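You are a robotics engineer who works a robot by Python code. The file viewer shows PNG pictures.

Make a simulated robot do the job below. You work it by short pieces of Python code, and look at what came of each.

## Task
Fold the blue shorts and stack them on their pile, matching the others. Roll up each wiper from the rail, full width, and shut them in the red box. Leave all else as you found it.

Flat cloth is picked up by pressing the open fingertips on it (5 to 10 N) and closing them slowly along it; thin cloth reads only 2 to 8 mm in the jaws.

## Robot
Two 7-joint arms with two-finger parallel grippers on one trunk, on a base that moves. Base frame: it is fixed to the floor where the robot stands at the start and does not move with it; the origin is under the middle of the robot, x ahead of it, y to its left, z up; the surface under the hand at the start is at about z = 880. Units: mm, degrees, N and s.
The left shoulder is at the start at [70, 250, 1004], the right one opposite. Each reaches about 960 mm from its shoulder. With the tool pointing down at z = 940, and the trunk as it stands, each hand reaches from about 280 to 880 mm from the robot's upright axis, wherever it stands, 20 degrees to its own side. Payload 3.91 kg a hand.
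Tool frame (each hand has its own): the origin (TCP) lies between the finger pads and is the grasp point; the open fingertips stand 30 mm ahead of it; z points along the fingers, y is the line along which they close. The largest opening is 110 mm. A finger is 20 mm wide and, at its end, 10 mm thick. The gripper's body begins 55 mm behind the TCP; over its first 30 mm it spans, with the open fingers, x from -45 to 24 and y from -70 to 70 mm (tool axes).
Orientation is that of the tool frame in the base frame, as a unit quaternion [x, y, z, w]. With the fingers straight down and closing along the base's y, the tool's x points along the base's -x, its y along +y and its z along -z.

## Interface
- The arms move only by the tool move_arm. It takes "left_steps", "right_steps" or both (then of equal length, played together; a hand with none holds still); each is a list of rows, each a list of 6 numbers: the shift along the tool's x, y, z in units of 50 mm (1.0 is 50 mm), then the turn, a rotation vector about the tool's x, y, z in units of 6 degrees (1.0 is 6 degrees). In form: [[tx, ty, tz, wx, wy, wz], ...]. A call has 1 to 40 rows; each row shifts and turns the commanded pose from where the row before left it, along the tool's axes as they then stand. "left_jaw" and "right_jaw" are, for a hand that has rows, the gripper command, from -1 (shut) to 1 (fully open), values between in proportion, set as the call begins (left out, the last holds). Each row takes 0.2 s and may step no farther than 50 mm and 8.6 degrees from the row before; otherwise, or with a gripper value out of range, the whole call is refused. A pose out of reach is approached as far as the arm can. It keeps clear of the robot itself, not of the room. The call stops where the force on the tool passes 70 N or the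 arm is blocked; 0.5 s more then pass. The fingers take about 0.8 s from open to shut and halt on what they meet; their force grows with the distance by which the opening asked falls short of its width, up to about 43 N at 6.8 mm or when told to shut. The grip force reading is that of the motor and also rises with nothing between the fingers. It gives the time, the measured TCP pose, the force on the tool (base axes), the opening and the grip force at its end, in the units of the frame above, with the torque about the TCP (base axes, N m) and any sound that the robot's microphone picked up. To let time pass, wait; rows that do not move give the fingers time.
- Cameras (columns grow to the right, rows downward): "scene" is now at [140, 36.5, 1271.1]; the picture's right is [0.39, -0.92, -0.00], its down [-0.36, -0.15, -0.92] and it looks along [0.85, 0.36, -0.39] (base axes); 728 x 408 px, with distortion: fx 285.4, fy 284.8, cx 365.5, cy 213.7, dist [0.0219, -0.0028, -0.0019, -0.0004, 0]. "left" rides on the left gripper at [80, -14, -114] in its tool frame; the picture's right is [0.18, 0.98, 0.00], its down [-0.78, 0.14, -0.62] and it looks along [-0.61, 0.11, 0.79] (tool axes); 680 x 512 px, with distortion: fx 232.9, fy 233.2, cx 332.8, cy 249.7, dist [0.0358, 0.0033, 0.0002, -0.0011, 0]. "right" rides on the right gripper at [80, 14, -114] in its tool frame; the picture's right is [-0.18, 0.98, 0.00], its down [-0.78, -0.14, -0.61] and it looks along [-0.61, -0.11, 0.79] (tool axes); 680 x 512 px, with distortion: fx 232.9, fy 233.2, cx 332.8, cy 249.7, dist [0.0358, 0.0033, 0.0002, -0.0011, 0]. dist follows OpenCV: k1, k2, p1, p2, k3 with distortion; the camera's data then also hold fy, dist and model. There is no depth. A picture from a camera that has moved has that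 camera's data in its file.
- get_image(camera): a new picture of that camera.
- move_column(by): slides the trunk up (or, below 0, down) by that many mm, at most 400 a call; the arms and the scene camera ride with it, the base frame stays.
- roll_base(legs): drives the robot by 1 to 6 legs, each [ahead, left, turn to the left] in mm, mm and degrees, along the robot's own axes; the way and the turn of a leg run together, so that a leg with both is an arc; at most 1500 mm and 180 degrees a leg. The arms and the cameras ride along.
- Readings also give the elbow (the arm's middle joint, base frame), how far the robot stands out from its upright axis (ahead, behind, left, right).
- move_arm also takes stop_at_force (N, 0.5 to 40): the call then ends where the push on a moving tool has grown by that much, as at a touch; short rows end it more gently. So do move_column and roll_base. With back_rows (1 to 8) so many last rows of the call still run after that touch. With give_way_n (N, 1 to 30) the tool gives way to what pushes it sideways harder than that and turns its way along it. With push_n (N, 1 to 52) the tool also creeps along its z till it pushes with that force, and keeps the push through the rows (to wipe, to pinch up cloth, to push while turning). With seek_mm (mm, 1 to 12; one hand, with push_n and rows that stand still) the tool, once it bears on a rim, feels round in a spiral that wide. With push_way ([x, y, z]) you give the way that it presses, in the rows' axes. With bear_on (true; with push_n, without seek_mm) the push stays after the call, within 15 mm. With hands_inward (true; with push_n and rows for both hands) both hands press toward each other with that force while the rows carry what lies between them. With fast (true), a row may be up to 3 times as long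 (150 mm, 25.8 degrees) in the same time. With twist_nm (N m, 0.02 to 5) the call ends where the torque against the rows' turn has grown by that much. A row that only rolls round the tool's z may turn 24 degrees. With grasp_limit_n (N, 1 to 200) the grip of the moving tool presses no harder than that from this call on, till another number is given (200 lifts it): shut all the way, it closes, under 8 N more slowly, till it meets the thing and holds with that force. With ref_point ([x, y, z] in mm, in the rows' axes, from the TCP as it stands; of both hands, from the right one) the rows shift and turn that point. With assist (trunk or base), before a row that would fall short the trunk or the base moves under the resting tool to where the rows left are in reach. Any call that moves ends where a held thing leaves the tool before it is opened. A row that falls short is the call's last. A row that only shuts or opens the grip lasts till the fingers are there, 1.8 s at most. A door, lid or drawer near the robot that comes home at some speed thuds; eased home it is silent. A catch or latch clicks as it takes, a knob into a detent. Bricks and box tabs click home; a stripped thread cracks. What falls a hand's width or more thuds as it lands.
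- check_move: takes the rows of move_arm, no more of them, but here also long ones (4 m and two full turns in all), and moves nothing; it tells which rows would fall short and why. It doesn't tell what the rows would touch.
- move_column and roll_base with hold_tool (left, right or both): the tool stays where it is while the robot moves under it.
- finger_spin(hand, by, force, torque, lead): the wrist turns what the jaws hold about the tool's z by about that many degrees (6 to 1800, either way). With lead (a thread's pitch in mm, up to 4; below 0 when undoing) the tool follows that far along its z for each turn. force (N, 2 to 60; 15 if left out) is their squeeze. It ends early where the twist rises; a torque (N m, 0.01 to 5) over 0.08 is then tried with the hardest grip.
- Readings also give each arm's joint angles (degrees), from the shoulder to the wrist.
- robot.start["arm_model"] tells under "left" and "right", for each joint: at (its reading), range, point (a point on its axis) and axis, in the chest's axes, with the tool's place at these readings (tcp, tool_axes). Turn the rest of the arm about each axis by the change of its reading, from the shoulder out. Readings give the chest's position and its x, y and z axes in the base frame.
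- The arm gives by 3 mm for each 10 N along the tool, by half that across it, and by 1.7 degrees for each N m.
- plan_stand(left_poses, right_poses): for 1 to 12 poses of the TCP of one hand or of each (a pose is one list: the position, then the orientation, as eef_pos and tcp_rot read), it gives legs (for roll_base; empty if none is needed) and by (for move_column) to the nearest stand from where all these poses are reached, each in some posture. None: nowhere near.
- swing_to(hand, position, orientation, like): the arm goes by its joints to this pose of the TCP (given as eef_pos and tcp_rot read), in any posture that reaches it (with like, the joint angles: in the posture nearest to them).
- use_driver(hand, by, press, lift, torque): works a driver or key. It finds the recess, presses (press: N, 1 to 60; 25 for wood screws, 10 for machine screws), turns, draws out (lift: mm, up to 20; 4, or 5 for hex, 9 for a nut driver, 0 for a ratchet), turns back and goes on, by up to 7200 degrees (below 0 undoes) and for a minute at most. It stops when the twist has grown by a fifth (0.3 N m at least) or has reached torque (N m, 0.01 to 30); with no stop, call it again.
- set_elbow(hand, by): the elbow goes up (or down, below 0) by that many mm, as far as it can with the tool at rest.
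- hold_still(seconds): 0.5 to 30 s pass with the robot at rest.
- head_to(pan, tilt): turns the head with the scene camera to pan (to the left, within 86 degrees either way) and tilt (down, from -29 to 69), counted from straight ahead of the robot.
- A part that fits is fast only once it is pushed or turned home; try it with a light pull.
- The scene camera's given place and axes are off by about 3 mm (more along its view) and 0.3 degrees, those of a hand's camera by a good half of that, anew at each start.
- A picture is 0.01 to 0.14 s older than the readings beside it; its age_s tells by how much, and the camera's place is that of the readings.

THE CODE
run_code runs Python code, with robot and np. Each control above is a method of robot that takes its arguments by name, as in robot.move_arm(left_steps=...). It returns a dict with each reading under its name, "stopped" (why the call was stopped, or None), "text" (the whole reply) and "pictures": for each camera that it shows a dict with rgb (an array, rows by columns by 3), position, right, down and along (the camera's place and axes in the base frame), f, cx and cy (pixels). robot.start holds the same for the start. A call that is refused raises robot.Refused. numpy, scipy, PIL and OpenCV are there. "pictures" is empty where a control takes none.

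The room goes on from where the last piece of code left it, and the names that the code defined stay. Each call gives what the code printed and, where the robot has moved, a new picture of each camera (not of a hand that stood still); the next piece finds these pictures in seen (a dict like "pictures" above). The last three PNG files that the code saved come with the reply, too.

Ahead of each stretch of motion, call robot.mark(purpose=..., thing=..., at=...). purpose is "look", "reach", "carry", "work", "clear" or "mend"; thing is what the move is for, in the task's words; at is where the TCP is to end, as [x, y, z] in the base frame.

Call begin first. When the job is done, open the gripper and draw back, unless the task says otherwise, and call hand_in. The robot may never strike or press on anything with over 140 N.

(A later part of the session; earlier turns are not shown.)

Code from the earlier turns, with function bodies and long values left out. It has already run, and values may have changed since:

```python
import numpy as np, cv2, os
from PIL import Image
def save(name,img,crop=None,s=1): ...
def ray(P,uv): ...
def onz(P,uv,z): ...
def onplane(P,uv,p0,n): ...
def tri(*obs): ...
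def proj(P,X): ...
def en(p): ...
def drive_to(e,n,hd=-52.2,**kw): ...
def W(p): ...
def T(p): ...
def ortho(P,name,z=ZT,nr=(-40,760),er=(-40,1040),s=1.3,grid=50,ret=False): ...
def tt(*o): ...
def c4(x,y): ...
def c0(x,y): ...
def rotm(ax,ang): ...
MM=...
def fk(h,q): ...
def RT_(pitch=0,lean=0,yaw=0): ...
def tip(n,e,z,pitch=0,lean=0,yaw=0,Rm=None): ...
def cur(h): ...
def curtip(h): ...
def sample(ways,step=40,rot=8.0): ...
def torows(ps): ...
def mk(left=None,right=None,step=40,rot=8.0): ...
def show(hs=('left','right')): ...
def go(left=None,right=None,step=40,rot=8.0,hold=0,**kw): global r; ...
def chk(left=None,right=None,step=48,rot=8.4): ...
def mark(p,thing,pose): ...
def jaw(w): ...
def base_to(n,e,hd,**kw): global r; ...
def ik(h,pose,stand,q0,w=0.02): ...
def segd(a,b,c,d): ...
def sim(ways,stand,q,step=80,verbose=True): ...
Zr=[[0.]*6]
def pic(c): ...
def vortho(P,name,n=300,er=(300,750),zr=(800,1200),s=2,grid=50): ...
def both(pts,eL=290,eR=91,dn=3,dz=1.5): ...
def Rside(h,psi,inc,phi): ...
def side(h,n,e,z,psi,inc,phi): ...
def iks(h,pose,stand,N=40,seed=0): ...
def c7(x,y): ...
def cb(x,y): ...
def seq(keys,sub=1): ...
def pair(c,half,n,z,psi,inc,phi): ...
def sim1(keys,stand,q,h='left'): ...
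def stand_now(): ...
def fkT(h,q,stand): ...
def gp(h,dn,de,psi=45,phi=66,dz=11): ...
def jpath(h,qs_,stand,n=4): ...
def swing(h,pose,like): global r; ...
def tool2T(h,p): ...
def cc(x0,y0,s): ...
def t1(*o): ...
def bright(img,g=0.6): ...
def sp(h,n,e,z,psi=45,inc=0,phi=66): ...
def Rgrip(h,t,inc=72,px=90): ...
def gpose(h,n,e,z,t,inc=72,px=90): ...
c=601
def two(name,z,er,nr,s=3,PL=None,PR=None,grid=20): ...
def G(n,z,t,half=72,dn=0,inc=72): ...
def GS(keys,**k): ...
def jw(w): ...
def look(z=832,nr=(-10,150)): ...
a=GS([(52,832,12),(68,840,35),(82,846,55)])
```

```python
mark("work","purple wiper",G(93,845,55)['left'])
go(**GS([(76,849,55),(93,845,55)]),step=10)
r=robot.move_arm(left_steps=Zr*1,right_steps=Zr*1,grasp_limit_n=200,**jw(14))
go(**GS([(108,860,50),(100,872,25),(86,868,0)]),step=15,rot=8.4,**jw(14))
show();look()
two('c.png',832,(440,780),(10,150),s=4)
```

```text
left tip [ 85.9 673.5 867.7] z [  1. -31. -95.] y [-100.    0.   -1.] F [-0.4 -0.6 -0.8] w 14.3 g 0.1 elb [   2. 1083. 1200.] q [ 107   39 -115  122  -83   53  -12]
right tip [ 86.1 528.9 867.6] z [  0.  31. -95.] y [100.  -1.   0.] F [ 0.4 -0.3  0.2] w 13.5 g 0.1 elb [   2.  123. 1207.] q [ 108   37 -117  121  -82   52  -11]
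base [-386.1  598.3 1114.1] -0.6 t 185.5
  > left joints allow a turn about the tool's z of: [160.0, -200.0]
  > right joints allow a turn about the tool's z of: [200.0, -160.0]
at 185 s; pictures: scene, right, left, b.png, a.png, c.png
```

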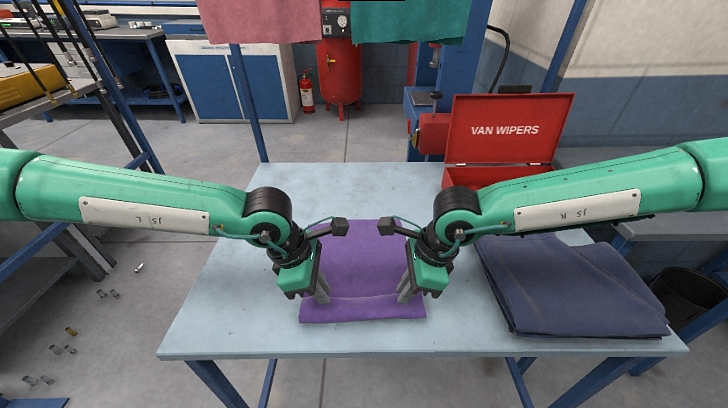

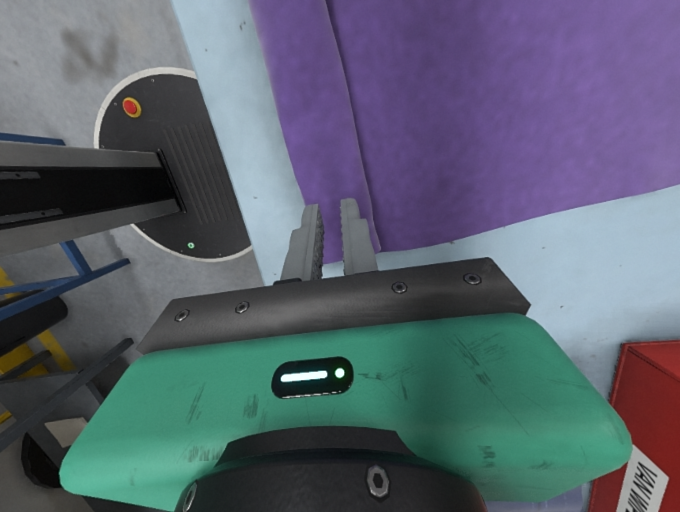

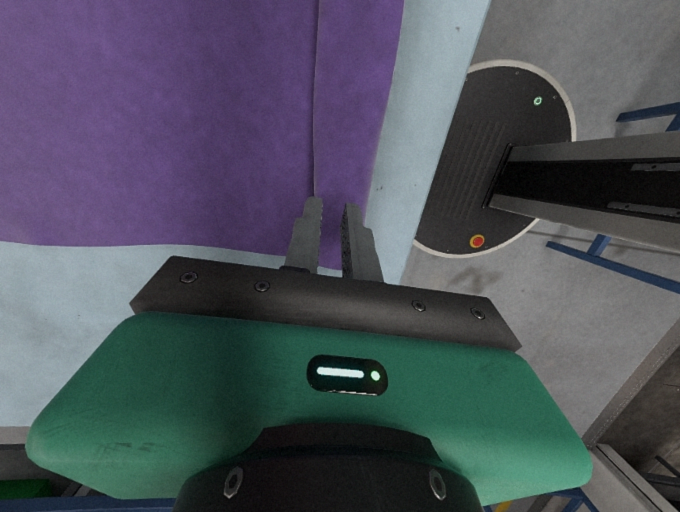

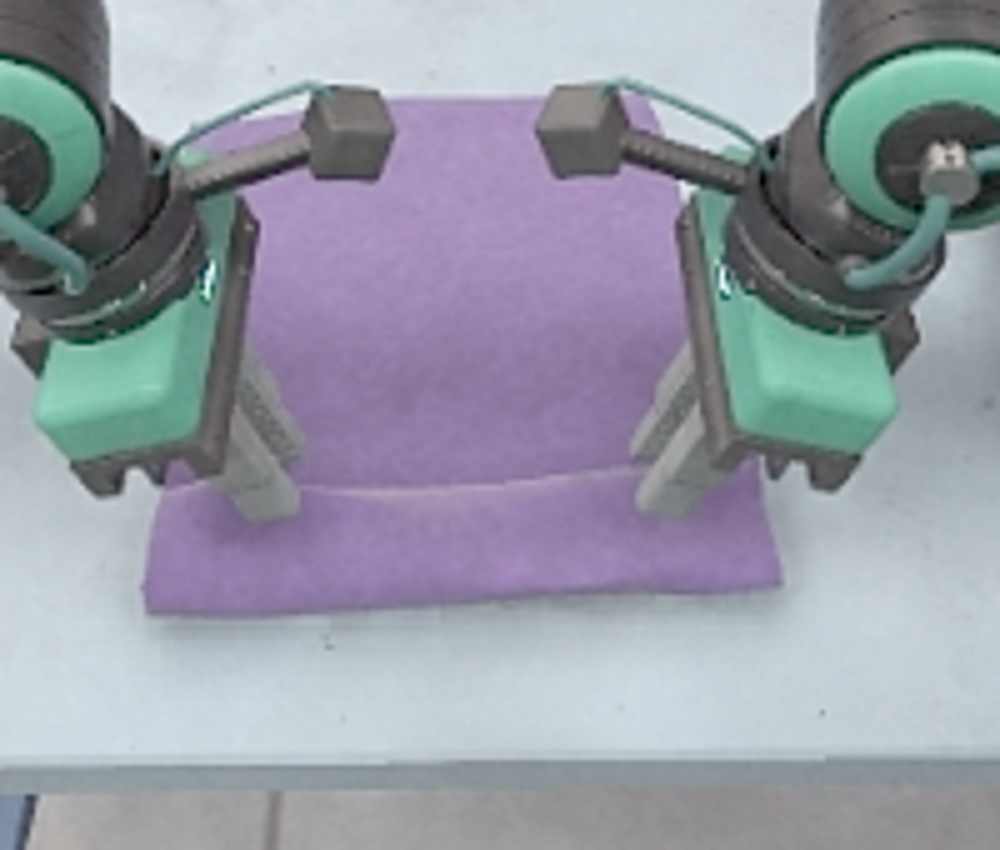

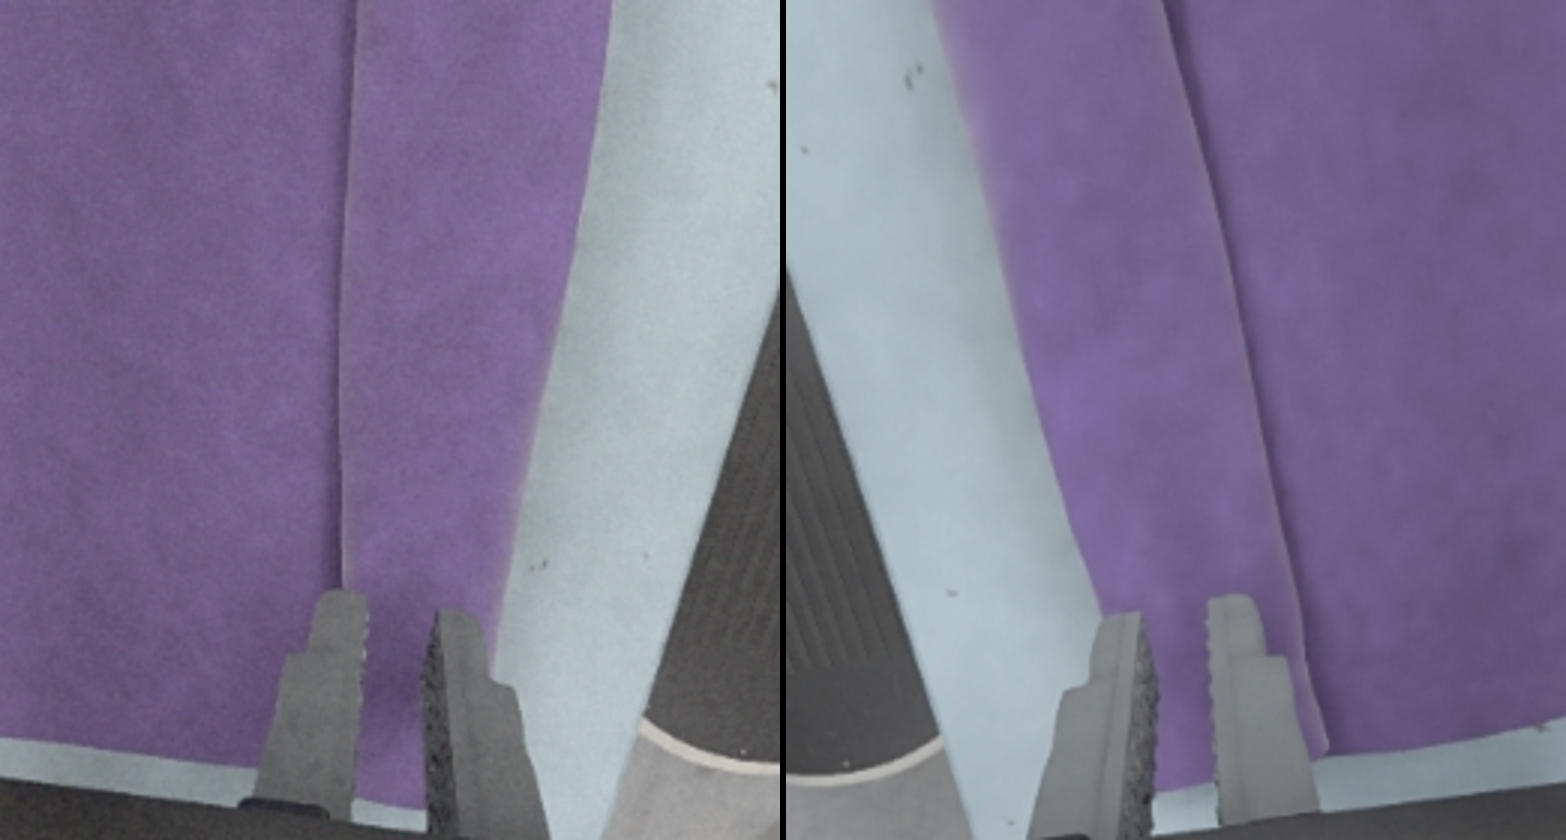

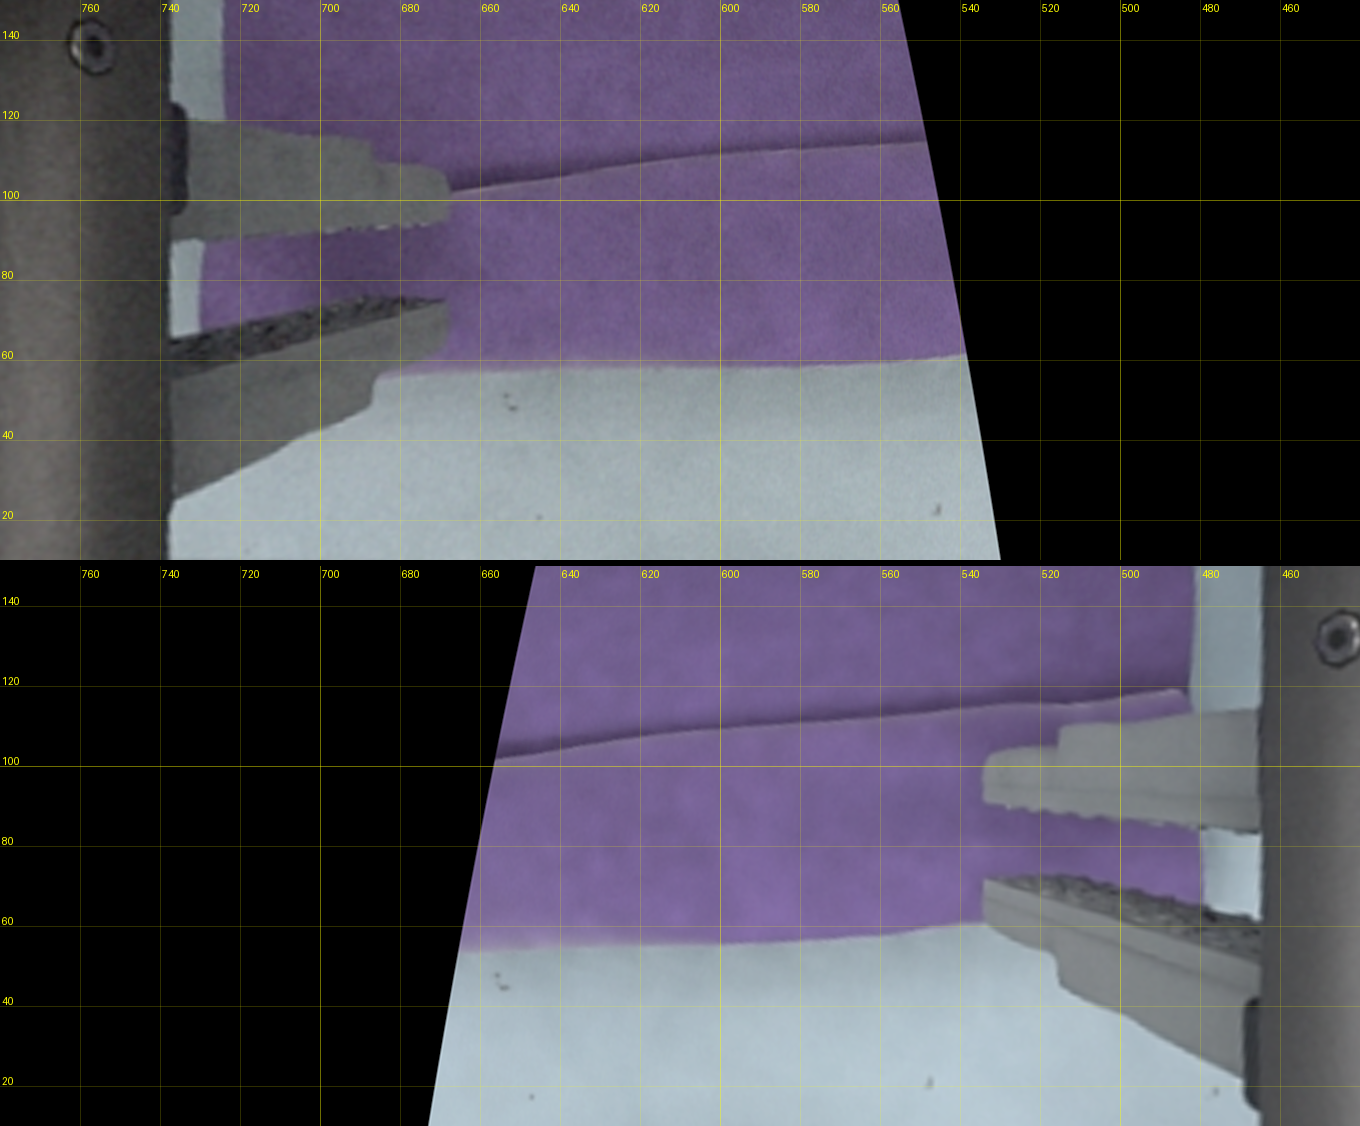

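```python
def box_pts(x0,x1,y0,y1,z0,z1,n=4): return np.array([[x,y,z] for x in np.linspace(x0,x1,n) for y in np.linspace(y0,y1,n) for z in np.linspace(z0,z1,n)])
def cyl(rad,z0,z1): return np.array([[rad*np.cos(t),rad*np.sin(t),z] for t in np.linspace(0,6.28,16) for z in np.linspace(z0,z1,3)])
def handpts(h):
    sy=-14 if h=='left' else 14
    return np.vstack([box_pts(-24,24,-72,72,-125,-55),box_pts(-48,-24,-40,40,-120,-58),cyl(46,-165,-120),cyl(62,-235,-165),box_pts(68,108,sy-18,sy+18,-145,-105,3)])
HP={h:handpts(h) for h in MM}
OBS={'green':([448,490],[383,621],[1228,1450]),'pink':([448,495],[672,925],[1228,1450]),'rail':([455,490],[10,1000],[1412,1450]),'table':([0,692],[0,980],[780,819]),'pile':([10,300],[15,332],[819,872]),'box':([333,537],[10,347],[819,892]),'lid':([530,590],[8,345],[885,1100])}
def clear(ways,skip=()):
    ps=sample(ways,15,6);best={}
    for h in ps:
        for i,(p,Rm) in enumerate(ps[h]):
            X=p+HP[h]@Rm.T
            for k,b in OBS.items():
                if k in skip: continue
                b=np.array(b,float);o=np.maximum(b[:,0]-X,X-b[:,1]);d=np.where((o>0).any(1),np.linalg.norm(np.maximum(o,0),axis=1),o.max(1)).min()
                if k not in best or d<best[k][0]: best[k]=(round(float(d)),h,i,len(ps[h]))
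    if len(ps)==2:
        best['hands']=min(round(float(np.linalg.norm((a[0]+HP['left']@a[1].T)[:,None]-(b[0]+HP['right']@b[1].T)[None],axis=2).min())) for a,b in list(zip(ps['left'],ps['right']))[::3])
    print({k:v for k,v in best.items() if k=='hands' or v[0]<60})
def sim2(K,stand,q,skip=()):
    for a,b in zip(K[:-1],K[1:]):
        print('   ',b[2:],end=' ');q=sim({'left':seq([a,b])['left']},stand,q,step=40)
    clear(seq(K),skip);return q
c=655;stand=(-386,655,0,1115)
q={'left':ik('left',pair(c,110,340,828,0,45,-90)['left'],stand,np.array([90,35,-105,70,-40,60,-60.]))[0]}
K=[(c,110,340,828,0,45,-90),(c,110,290,1100,0,35,-110),(c,110,290,1260,0,28,-170),(c,110,365,1215,0,22,-230),(c,110,365,1185,0,22,-250),(c,110,310,1160,0,24,-270),(c,110,170,1000,0,30,-310),(c,110,70,885,5,35,-355),(c,110,65,860,18,30,-400),(c,110,65,850,32,30,-450),(c,110,65,845,42,36,-500)]
q=sim2(K,stand,q)
ortho(pic('scene'),'a.png',z=817,er=(420,820),nr=(250,420),s=3,grid=20)
```

```text
(290, 1100, 0, 35, -110) err 0.0 clear 1000000000 ('left', array([105,  41, -99,  79, -32,  63, -43]), array([ -16., 1152., 1197.]))
    (290, 1260, 0, 28, -170) err 0.0 clear 1000000000 ('left', array([ 120,   36, -106,   68,  -14,   70,   16]), array([ -30., 1127., 1281.]))
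    (365, 1215, 0, 22, -230) err 0.0 clear 1000000000 ('left', array([ 115,   28, -115,   51,    0,   74,   62]), array([  12., 1076., 1261.]))
    (365, 1185, 0, 22, -250) err 0.0 clear 1000000000 ('left', array([ 115,   28, -119,   54,    4,   71,   78]), array([  11., 1079., 1258.]))
    (310, 1160, 0, 24, -270) err 0.0 clear 1000000000 ('left', array([ 121,   35, -126,   72,    6,   62,   95]), array([ -26., 1120., 1282.]))
    (170, 1000, 0, 30, -310) err 0.0 clear 1000000000 ('left', array([ 128,   43, -144,  107,   10,   39,  118]), array([ -74., 1170., 1288.]))
    (70, 885, 5, 35, -355) err 0.0 clear 1000000000 ('left', array([ 120,   50, -147,  125,    0,   15,  162]), array([ -84., 1205., 1235.]))
    (65, 860, 18, 30, -400) err 0.0 clear 1000000000 ('left', array([ 105,   60, -137,  131,   31,    0,  172]), array([-110., 1243., 1159.]))
    (65, 850, 32, 30, -450) err 0.1 clear 1000000000 ('left', array([  7,  47, -25, 136,  57, -51, 172]), array([-267., 1191.,  841.]))
    (65, 845, 42, 36, -500) err 21.6 clear 1000000000 ('left', array([  -2,  -23,   12,  139,   28, -105,  172]), array([-313.,  752.,  745.]))
{'green': (7, 'right', 39, 105), 'pink': (7, 'left', 44, 105), 'table': (19, 'right', 104, 105), 'pile': (37, 'right', 85, 105), 'box': (35, 'right', 0, 105), 'hands': 212}
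at 185 s; pictures: a.png
```

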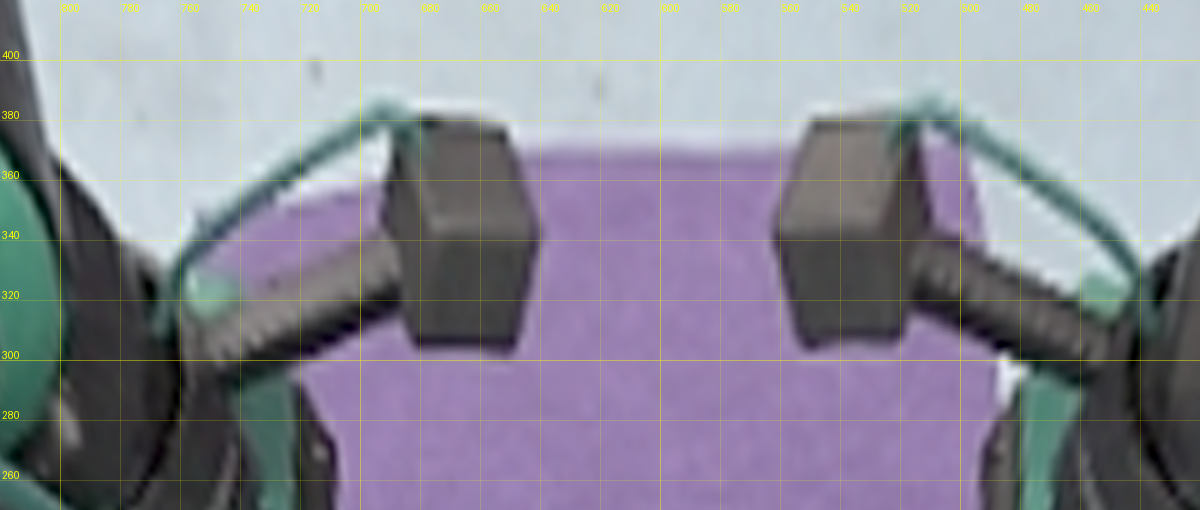

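```python
show()
```

```text
left tip [ 85.9 673.5 867.7] z [  1. -31. -95.] y [-100.    0.   -1.] F [-0.4 -0.6 -0.8] w 14.3 g 0.1 elb [   2. 1083. 1200.] q [ 107   39 -115  122  -83   53  -12]
right tip [ 86.1 528.9 867.6] z [  0.  31. -95.] y [100.  -1.   0.] F [ 0.4 -0.3  0.2] w 13.5 g 0.1 elb [   2.  123. 1207.] q [ 108   37 -117  121  -82   52  -11]
base [-386.1  598.3 1114.1] -0.6 t 185.5
  > left joints allow a turn about the tool's z of: [160.0, -200.0]
  > right joints allow a turn about the tool's z of: [200.0, -160.0]
at 185 s; pictures: none, as the robot has not moved
```

```python
print(OBS); print(c)
PS=pic('scene');save('s.png',bright(PS['rgb']),s=2)
ortho(PS,'o.png',z=816,nr=(-20,560),er=(300,900),s=1.8)
two('t.png',818,(440,800),(20,420),s=2,grid=50)
```

```text
{'green': ([448, 490], [383, 621], [1228, 1450]), 'pink': ([448, 495], [672, 925], [1228, 1450]), 'rail': ([455, 490], [10, 1000], [1412, 1450]), 'table': ([0, 692], [0, 980], [780, 819]), 'pile': ([10, 300], [15, 332], [819, 872]), 'box': ([333, 537], [10, 347], [819, 892]), 'lid': ([530, 590], [8, 345], [885, 1100])}
655
at 185 s; pictures: s.png, o.png, t.png
```

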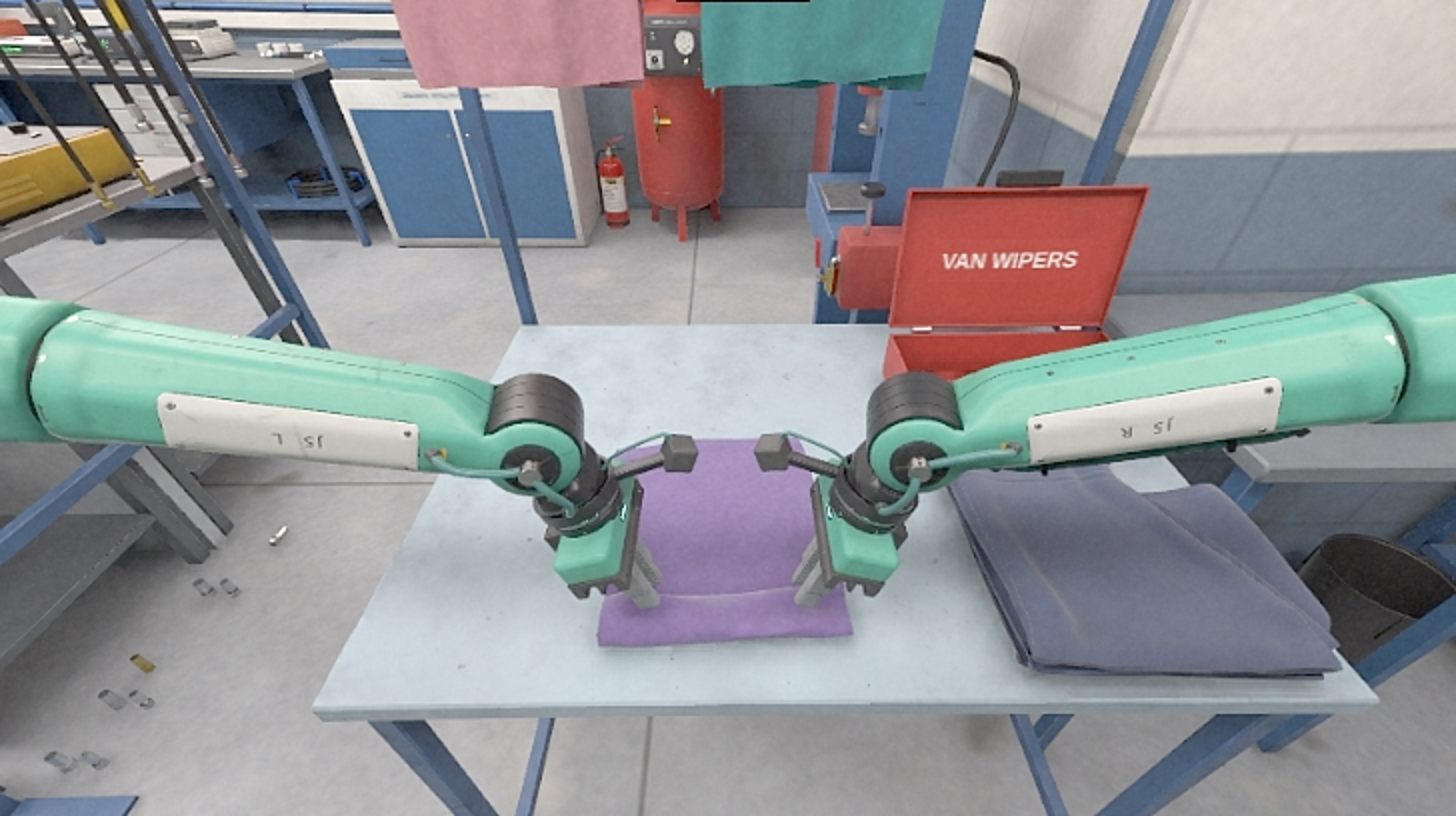

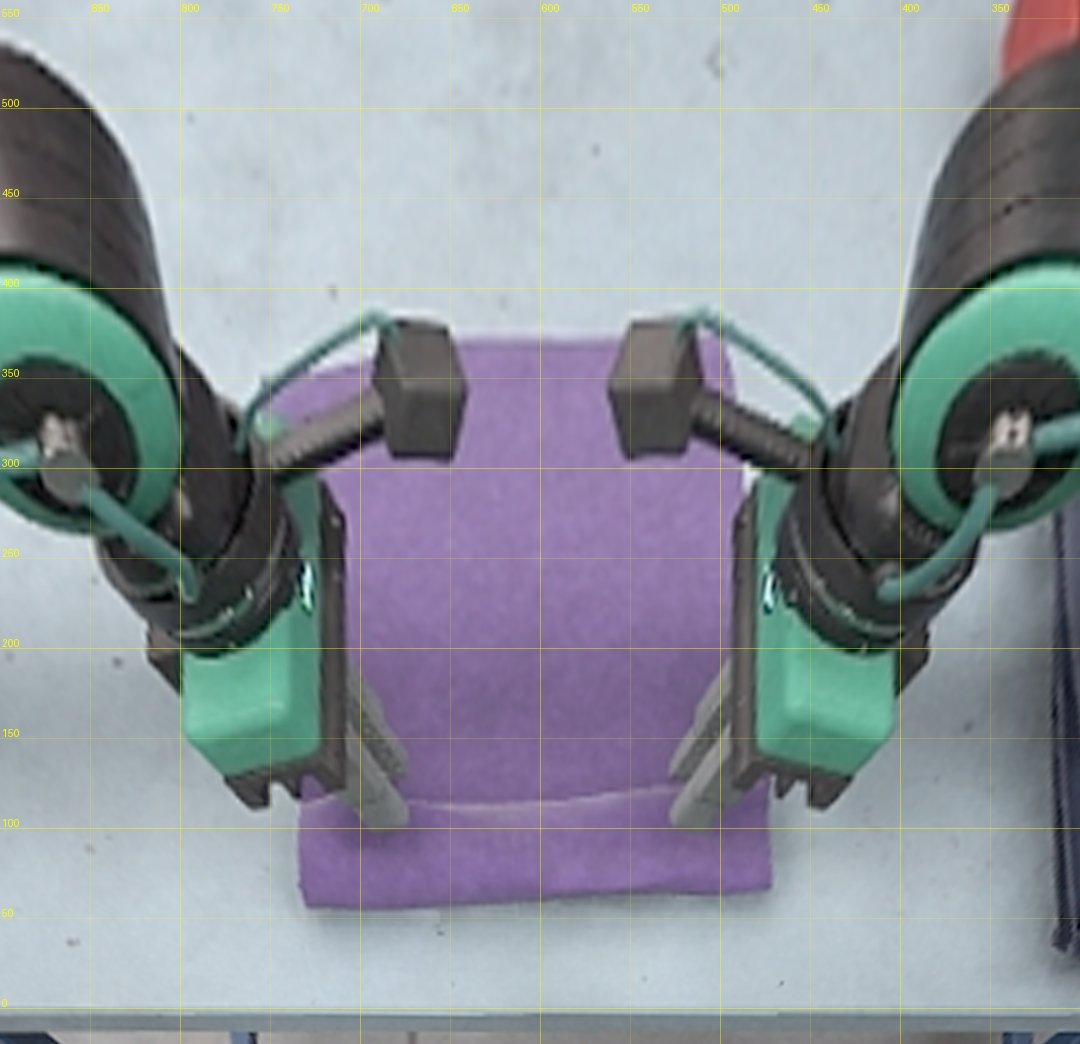

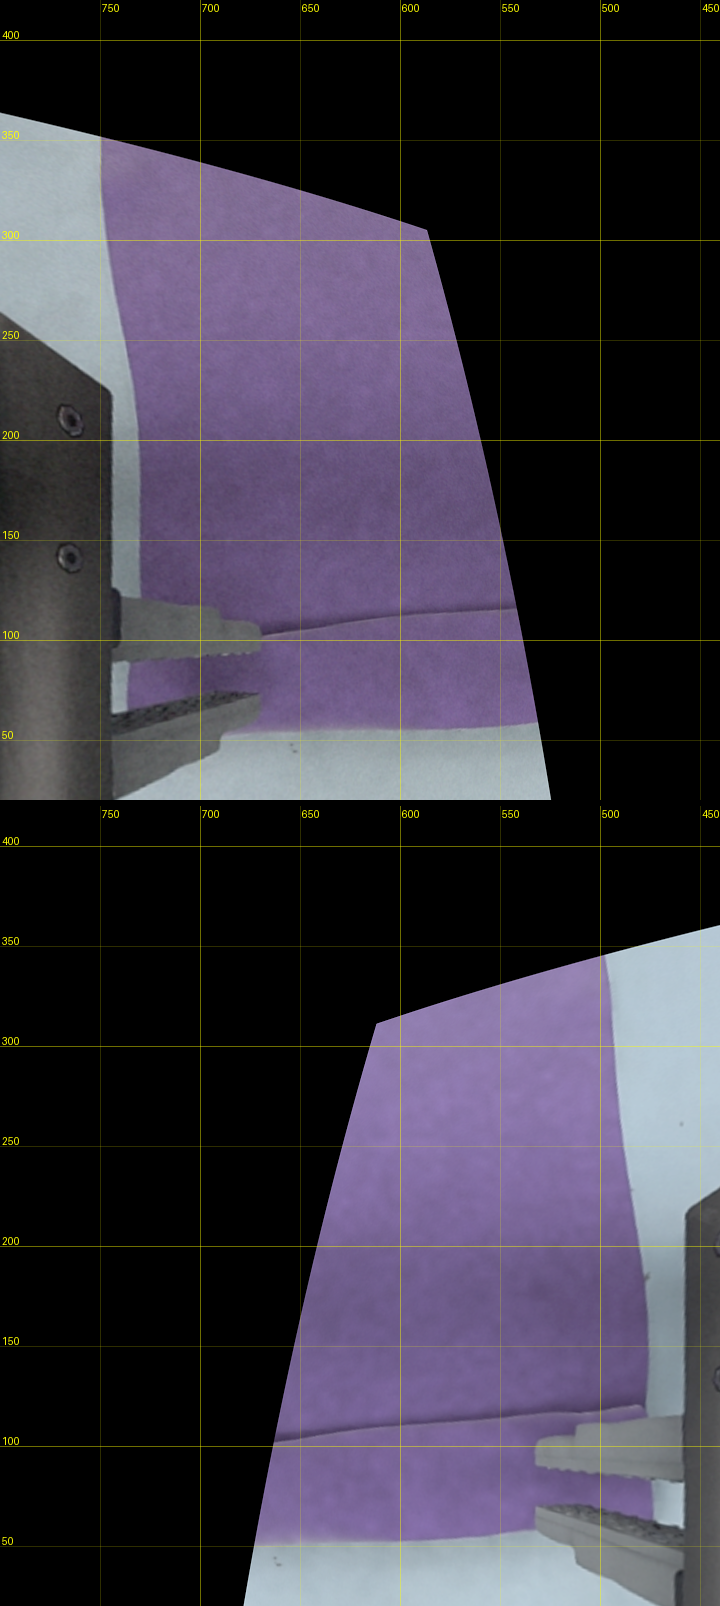

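```python
S=stand_now();print(S)
q0={h:np.array(r[h+'_joint angles']) for h in('left','right')}
for inc in(30,35,40,45):
    w=dict(left=[cur('left'),sp('left',332,736,860,0,inc,-90),sp('left',332,736,826,0,inc,-90)],right=[cur('right'),sp('right',354,515,860,0,inc,-90),sp('right',354,515,826,0,inc,-90)])
    print(inc,end=' ');q=sim(w,S,q0);clear(w)
    for h in w:
        qq,er,pts=ik(h,w[h][-1],S,q[h]);print('    ',h,pts[3].round(),pts[5].round())
print(HP['left'].min(0),HP['left'].max(0),len(HP['left']))
print(MM['left']['rng'])
```

```text
(np.float64(-379.5201378090797), np.float64(599.7923932473446), np.float64(-0.5959705526819761), np.float64(1114.1))
30 err 0.0 clear 57 ('left', array([ 71,  38, -85,  65, -39,  60, -86]), array([   2., 1077., 1013.])) ('right', array([ 72,  29, -83,  58, -41,  60, -85]), array([  25.,  169., 1006.]))
{'table': (9, 'left', 21, 22), 'pile': (19, 'right', 21, 22), 'box': (-21, 'right', 21, 22), 'hands': 23}
     left [   2. 1077. 1013.] [332. 926. 936.]
     right [  25.  169. 1006.] [354. 324. 936.]
35 err 0.0 clear 57 ('left', array([ 74,  38, -88,  66, -42,  59, -82]), array([   7., 1077., 1029.])) ('right', array([ 75,  29, -87,  59, -44,  59, -81]), array([  30.,  169., 1021.]))
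{'table': (18, 'left', 21, 22), 'pile': (30, 'right', 21, 22), 'box': (-4, 'right', 21, 22), 'hands': 23}
     left [   7. 1077. 1029.] [332. 916. 952.]
     right [  30.  169. 1021.] [354. 335. 952.]
40 err 0.0 clear 57 ('left', array([ 77,  38, -91,  68, -46,  59, -78]), array([  12., 1075., 1044.])) ('right', array([ 77,  29, -90,  60, -47,  59, -77]), array([  35.,  171., 1037.]))
{'table': (27, 'right', 21, 22), 'pile': (42, 'right', 21, 22), 'box': (12, 'right', 21, 22), 'hands': 23}
     left [  12. 1075. 1044.] [332. 904. 968.]
     right [  35.  171. 1037.] [354. 346. 967.]
45 err 0.0 clear 57 ('left', array([ 80,  37, -94,  69, -50,  59, -74]), array([  17., 1071., 1058.])) ('right', array([ 80,  28, -93,  61, -51,  59, -73]), array([  40.,  176., 1052.]))
{'table': (35, 'left', 21, 22), 'pile': (52, 'right', 21, 22), 'box': (28, 'right', 21, 22), 'hands': 23}
     left [  17. 1071. 1058.] [332. 891. 982.]
     right [  40.  176. 1052.] [354. 359. 982.]
[ -60.7  -72.  -235. ] [108.  72. -55.] 251
[[ -66.  170.]
 [ -23.  147.]
 [-147.  147.]
 [   2.  144.]
 [-164.  164.]
 [-115.  115.]
 [-172.  172.]]
at 185 s; pictures: none, as the robot has not moved
```

```python
pre=dict(left=sp('left',332,738,852,0,43,-90),right=sp('right',354,513,852,0,43,-90))
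mid=dict(left=sp('left',230,715,880,0,52,-90),right=sp('right',240,520,880,0,52,-90))
mark('mend','purple wiper',pre['left'])
go(left=[mid['left'],pre['left']],right=[mid['right'],pre['right']],**jw(30));show()
PL=pic('left');PR=pic('right')
a=ortho(PL,None,z=817,er=(660,790),nr=(270,410),s=5,grid=20,ret=True);b=ortho(PR,None,z=817,er=(460,590),nr=(270,410),s=5,grid=20,ret=True)
im=Image.new('RGB',(a.width*2+6,a.height));im.paste(a,(0,0));im.paste(b,(a.width+6,0));im.save('t.png')
```

```text
left tip [331.9 738.4 850.9] z [ -0. -73. -68.] y [-100.   -0.    0.] F [-0.2 -0.3 -0.7] w 30.5 g 0.0 elb [  12. 1081. 1072.] q [ 83  39 -94  71 -47  59 -74]
right tip [354.  514.4 851.8] z [ -1.  73. -68.] y [100.   0.  -1.] F [ 0.5 -0.1  0.3] w 30.5 g 0.0 elb [  37.  165. 1066.] q [ 82  30 -94  64 -47  59 -73]
base [-386.2  598.3 1113.7] -0.6 t 187.8
  > left joints allow a turn about the tool's z of: [100.0, -270.0]
  > right joints allow a turn about the tool's z of: [270.0, -100.0]
at 188 s; pictures: scene, right, left, t.png
```

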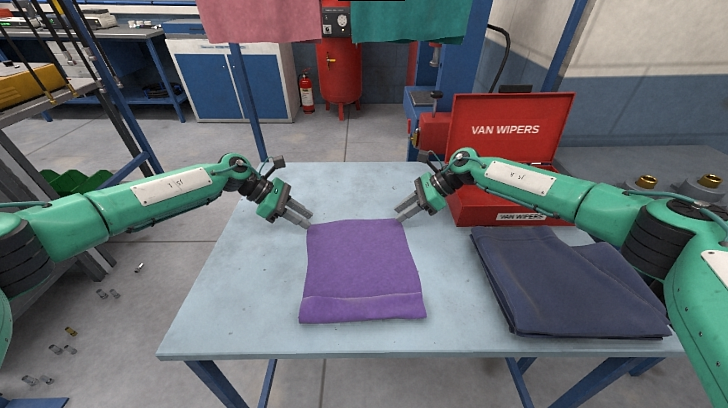

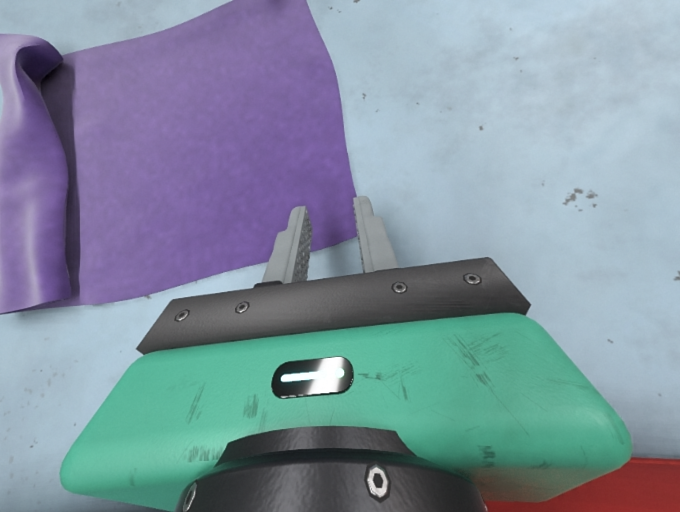

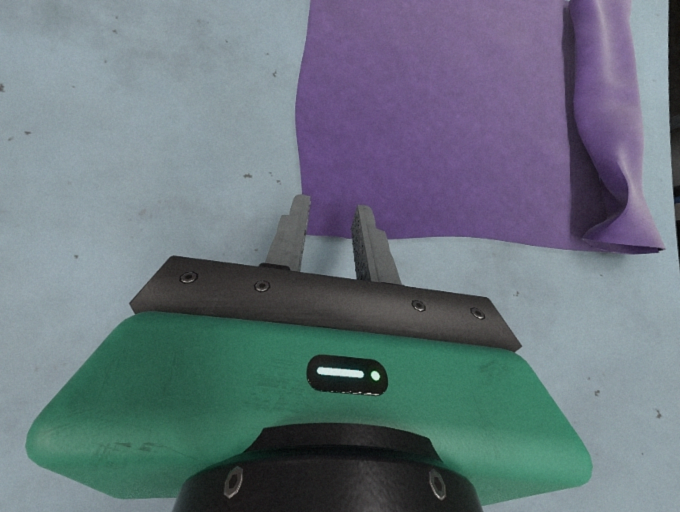

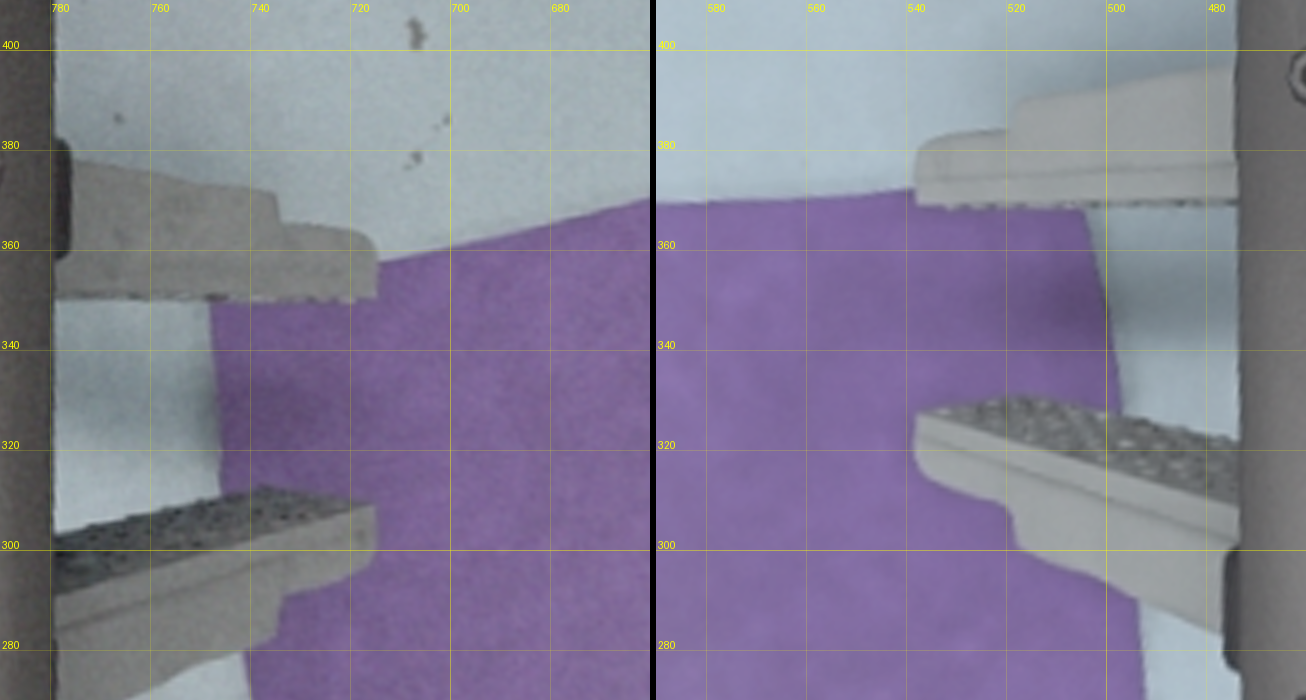

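```python
a=Image.fromarray(bright(PL['rgb'],.6)).crop((520,0,680,280)).resize((640,1120),Image.BICUBIC);b=Image.fromarray(bright(PR['rgb'],.8)).crop((0,20,160,330)).resize((640,1240),Image.BICUBIC)
im=Image.new('RGB',(1290,1240));im.paste(a,(0,0));im.paste(b,(650,0));im.save('a.png')
PS=pic('scene');save('b.png',bright(PS['rgb']),(280,190,450,340),7)
print(T(PL['position']),T(PR['position']),T(PS['position']))
```

```text
[ 347.3  788.9 1007. ] [ 369.1  463.1 1007.1] [-242.2  598.9 1354.4]
at 188 s; pictures: a.png, b.png
```

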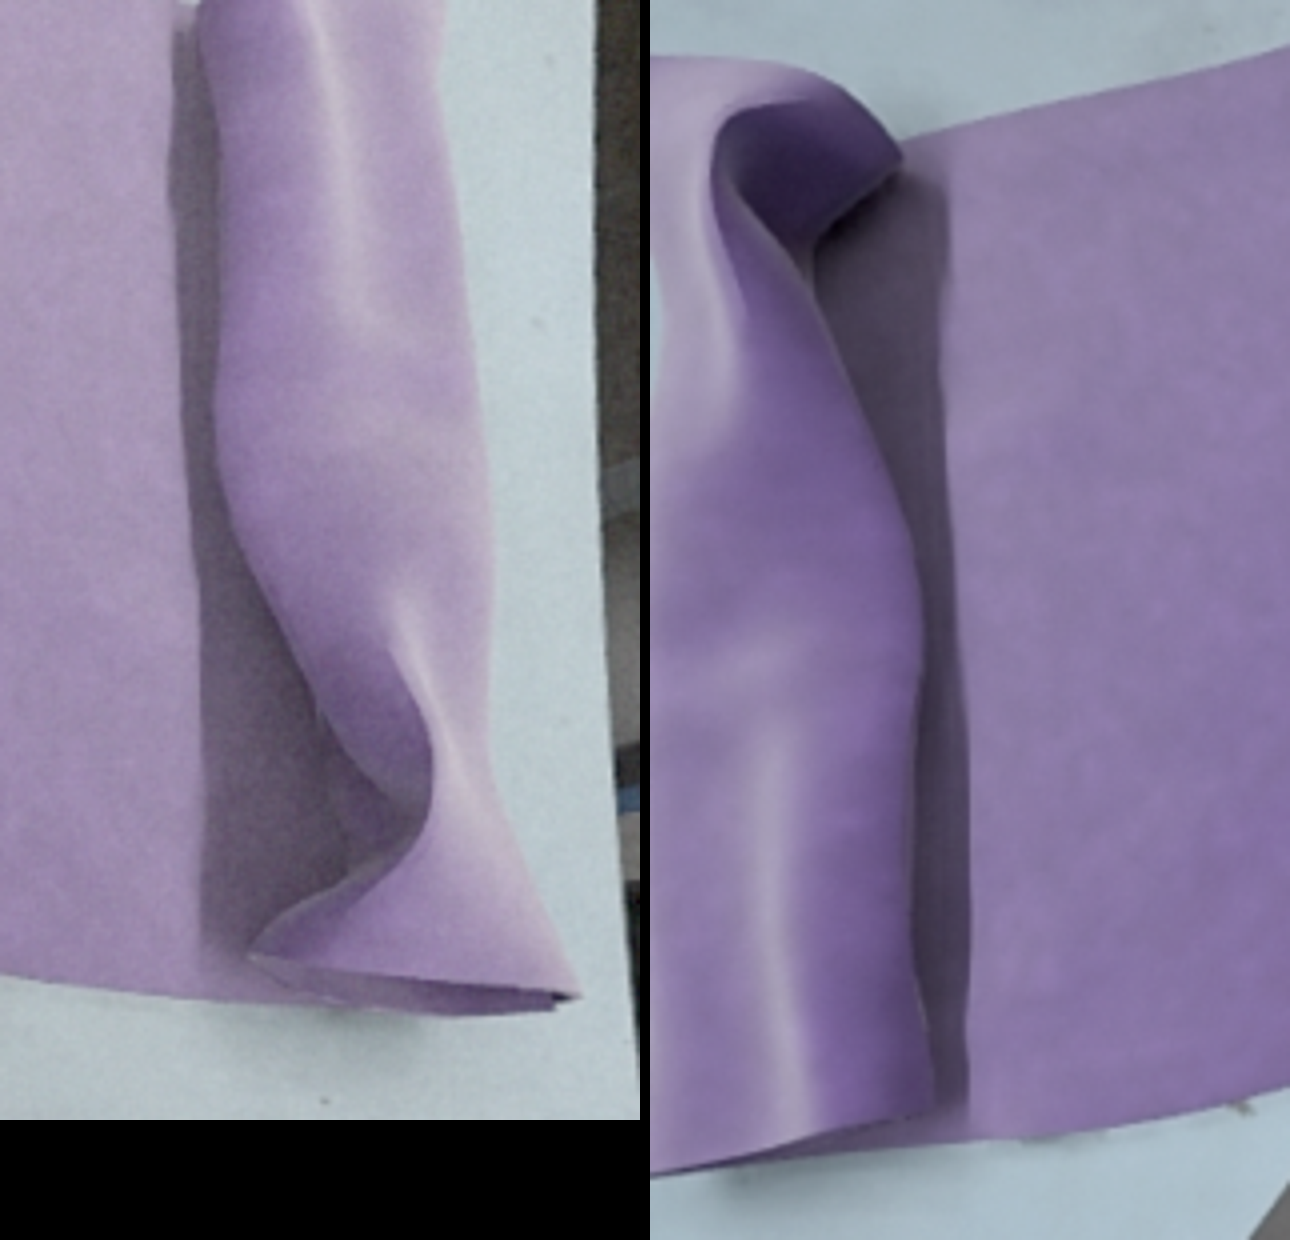

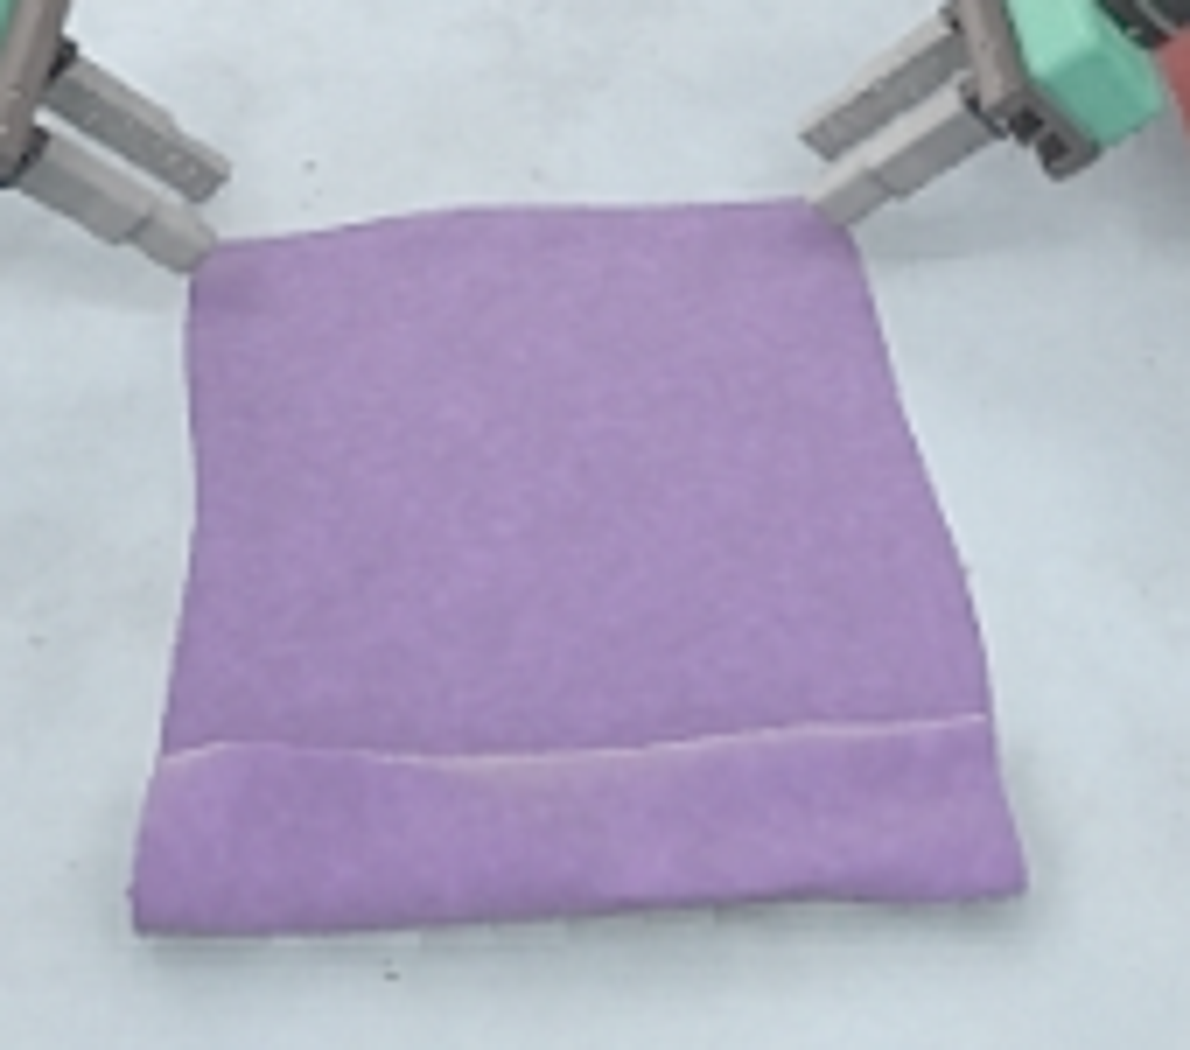

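```python
cl=cc(520,0,4);cr=lambda x,y:(0+(x-650)/4-.5,20+y/4-.5);cs=cc(280,190,7)
print('front corner L end',t1((PL,cl(250,957)),(PR,cr(903,155))))
print('front corner L end +scene',t1((PL,cl(250,957)),(PR,cr(903,155)),(PS,cs(163,768))))
print('rear corner L end',t1((PL,cl(582,996)),(PS,cs(130,890))), t1((PL,cl(582,996)),(PS,cs(135,930))))
print('dent peak',t1((PL,cl(432,760)),(PR,cr(715,150))),t1((PL,cl(432,760)),(PS,cs(235,745))))
print('R end front',t1((PR,cr(935,1100)),(PS,cs(985,718))))
for nm,uv in(('Lcorner',(300,236)),):pass
a=Image.fromarray(bright(PL['rgb'],.6)).crop((270,170,400,280)).resize((780,660),Image.BICUBIC);b=Image.fromarray(bright(PR['rgb'],.8)).crop((270,170,400,280)).resize((780,660),Image.BICUBIC)
im=Image.new('RGB',(1566,660));im.paste(a,(0,0));im.paste(b,(786,0));im.save('a.png')
# contrast view for mesh pattern
g=cv2.GaussianBlur(PR['rgb'].astype(np.float32).mean(2),(0,0),1.5);g2=g-cv2.GaussianBlur(g,(0,0),10)
Image.fromarray(np.clip(128+g2*18,0,255).astype(np.uint8)).crop((0,0,380,320)).resize((1140,960),Image.BICUBIC).save('b.png')
```

```text
front corner L end (array([108.6, 718.4, 830.5]), [1.4, 1.4])
front corner L end +scene (array([103.8, 722.5, 827.7]), [5.7, 1.0, 5.3])
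rear corner L end (array([ 54.3, 724. , 842.7]), [2.9, 2.9]) (array([ 45.3, 721.9, 837.6]), [2.8, 2.8])
dent peak (array([109.7, 685.6, 859.5]), [0.9, 0.9]) (array([ 97.5, 691.9, 852.7]), [10.9, 10.9])
R end front (array([118.2, 482.5, 827.2]), [5.0, 5.0])
at 188 s; pictures: a.png, b.png
```

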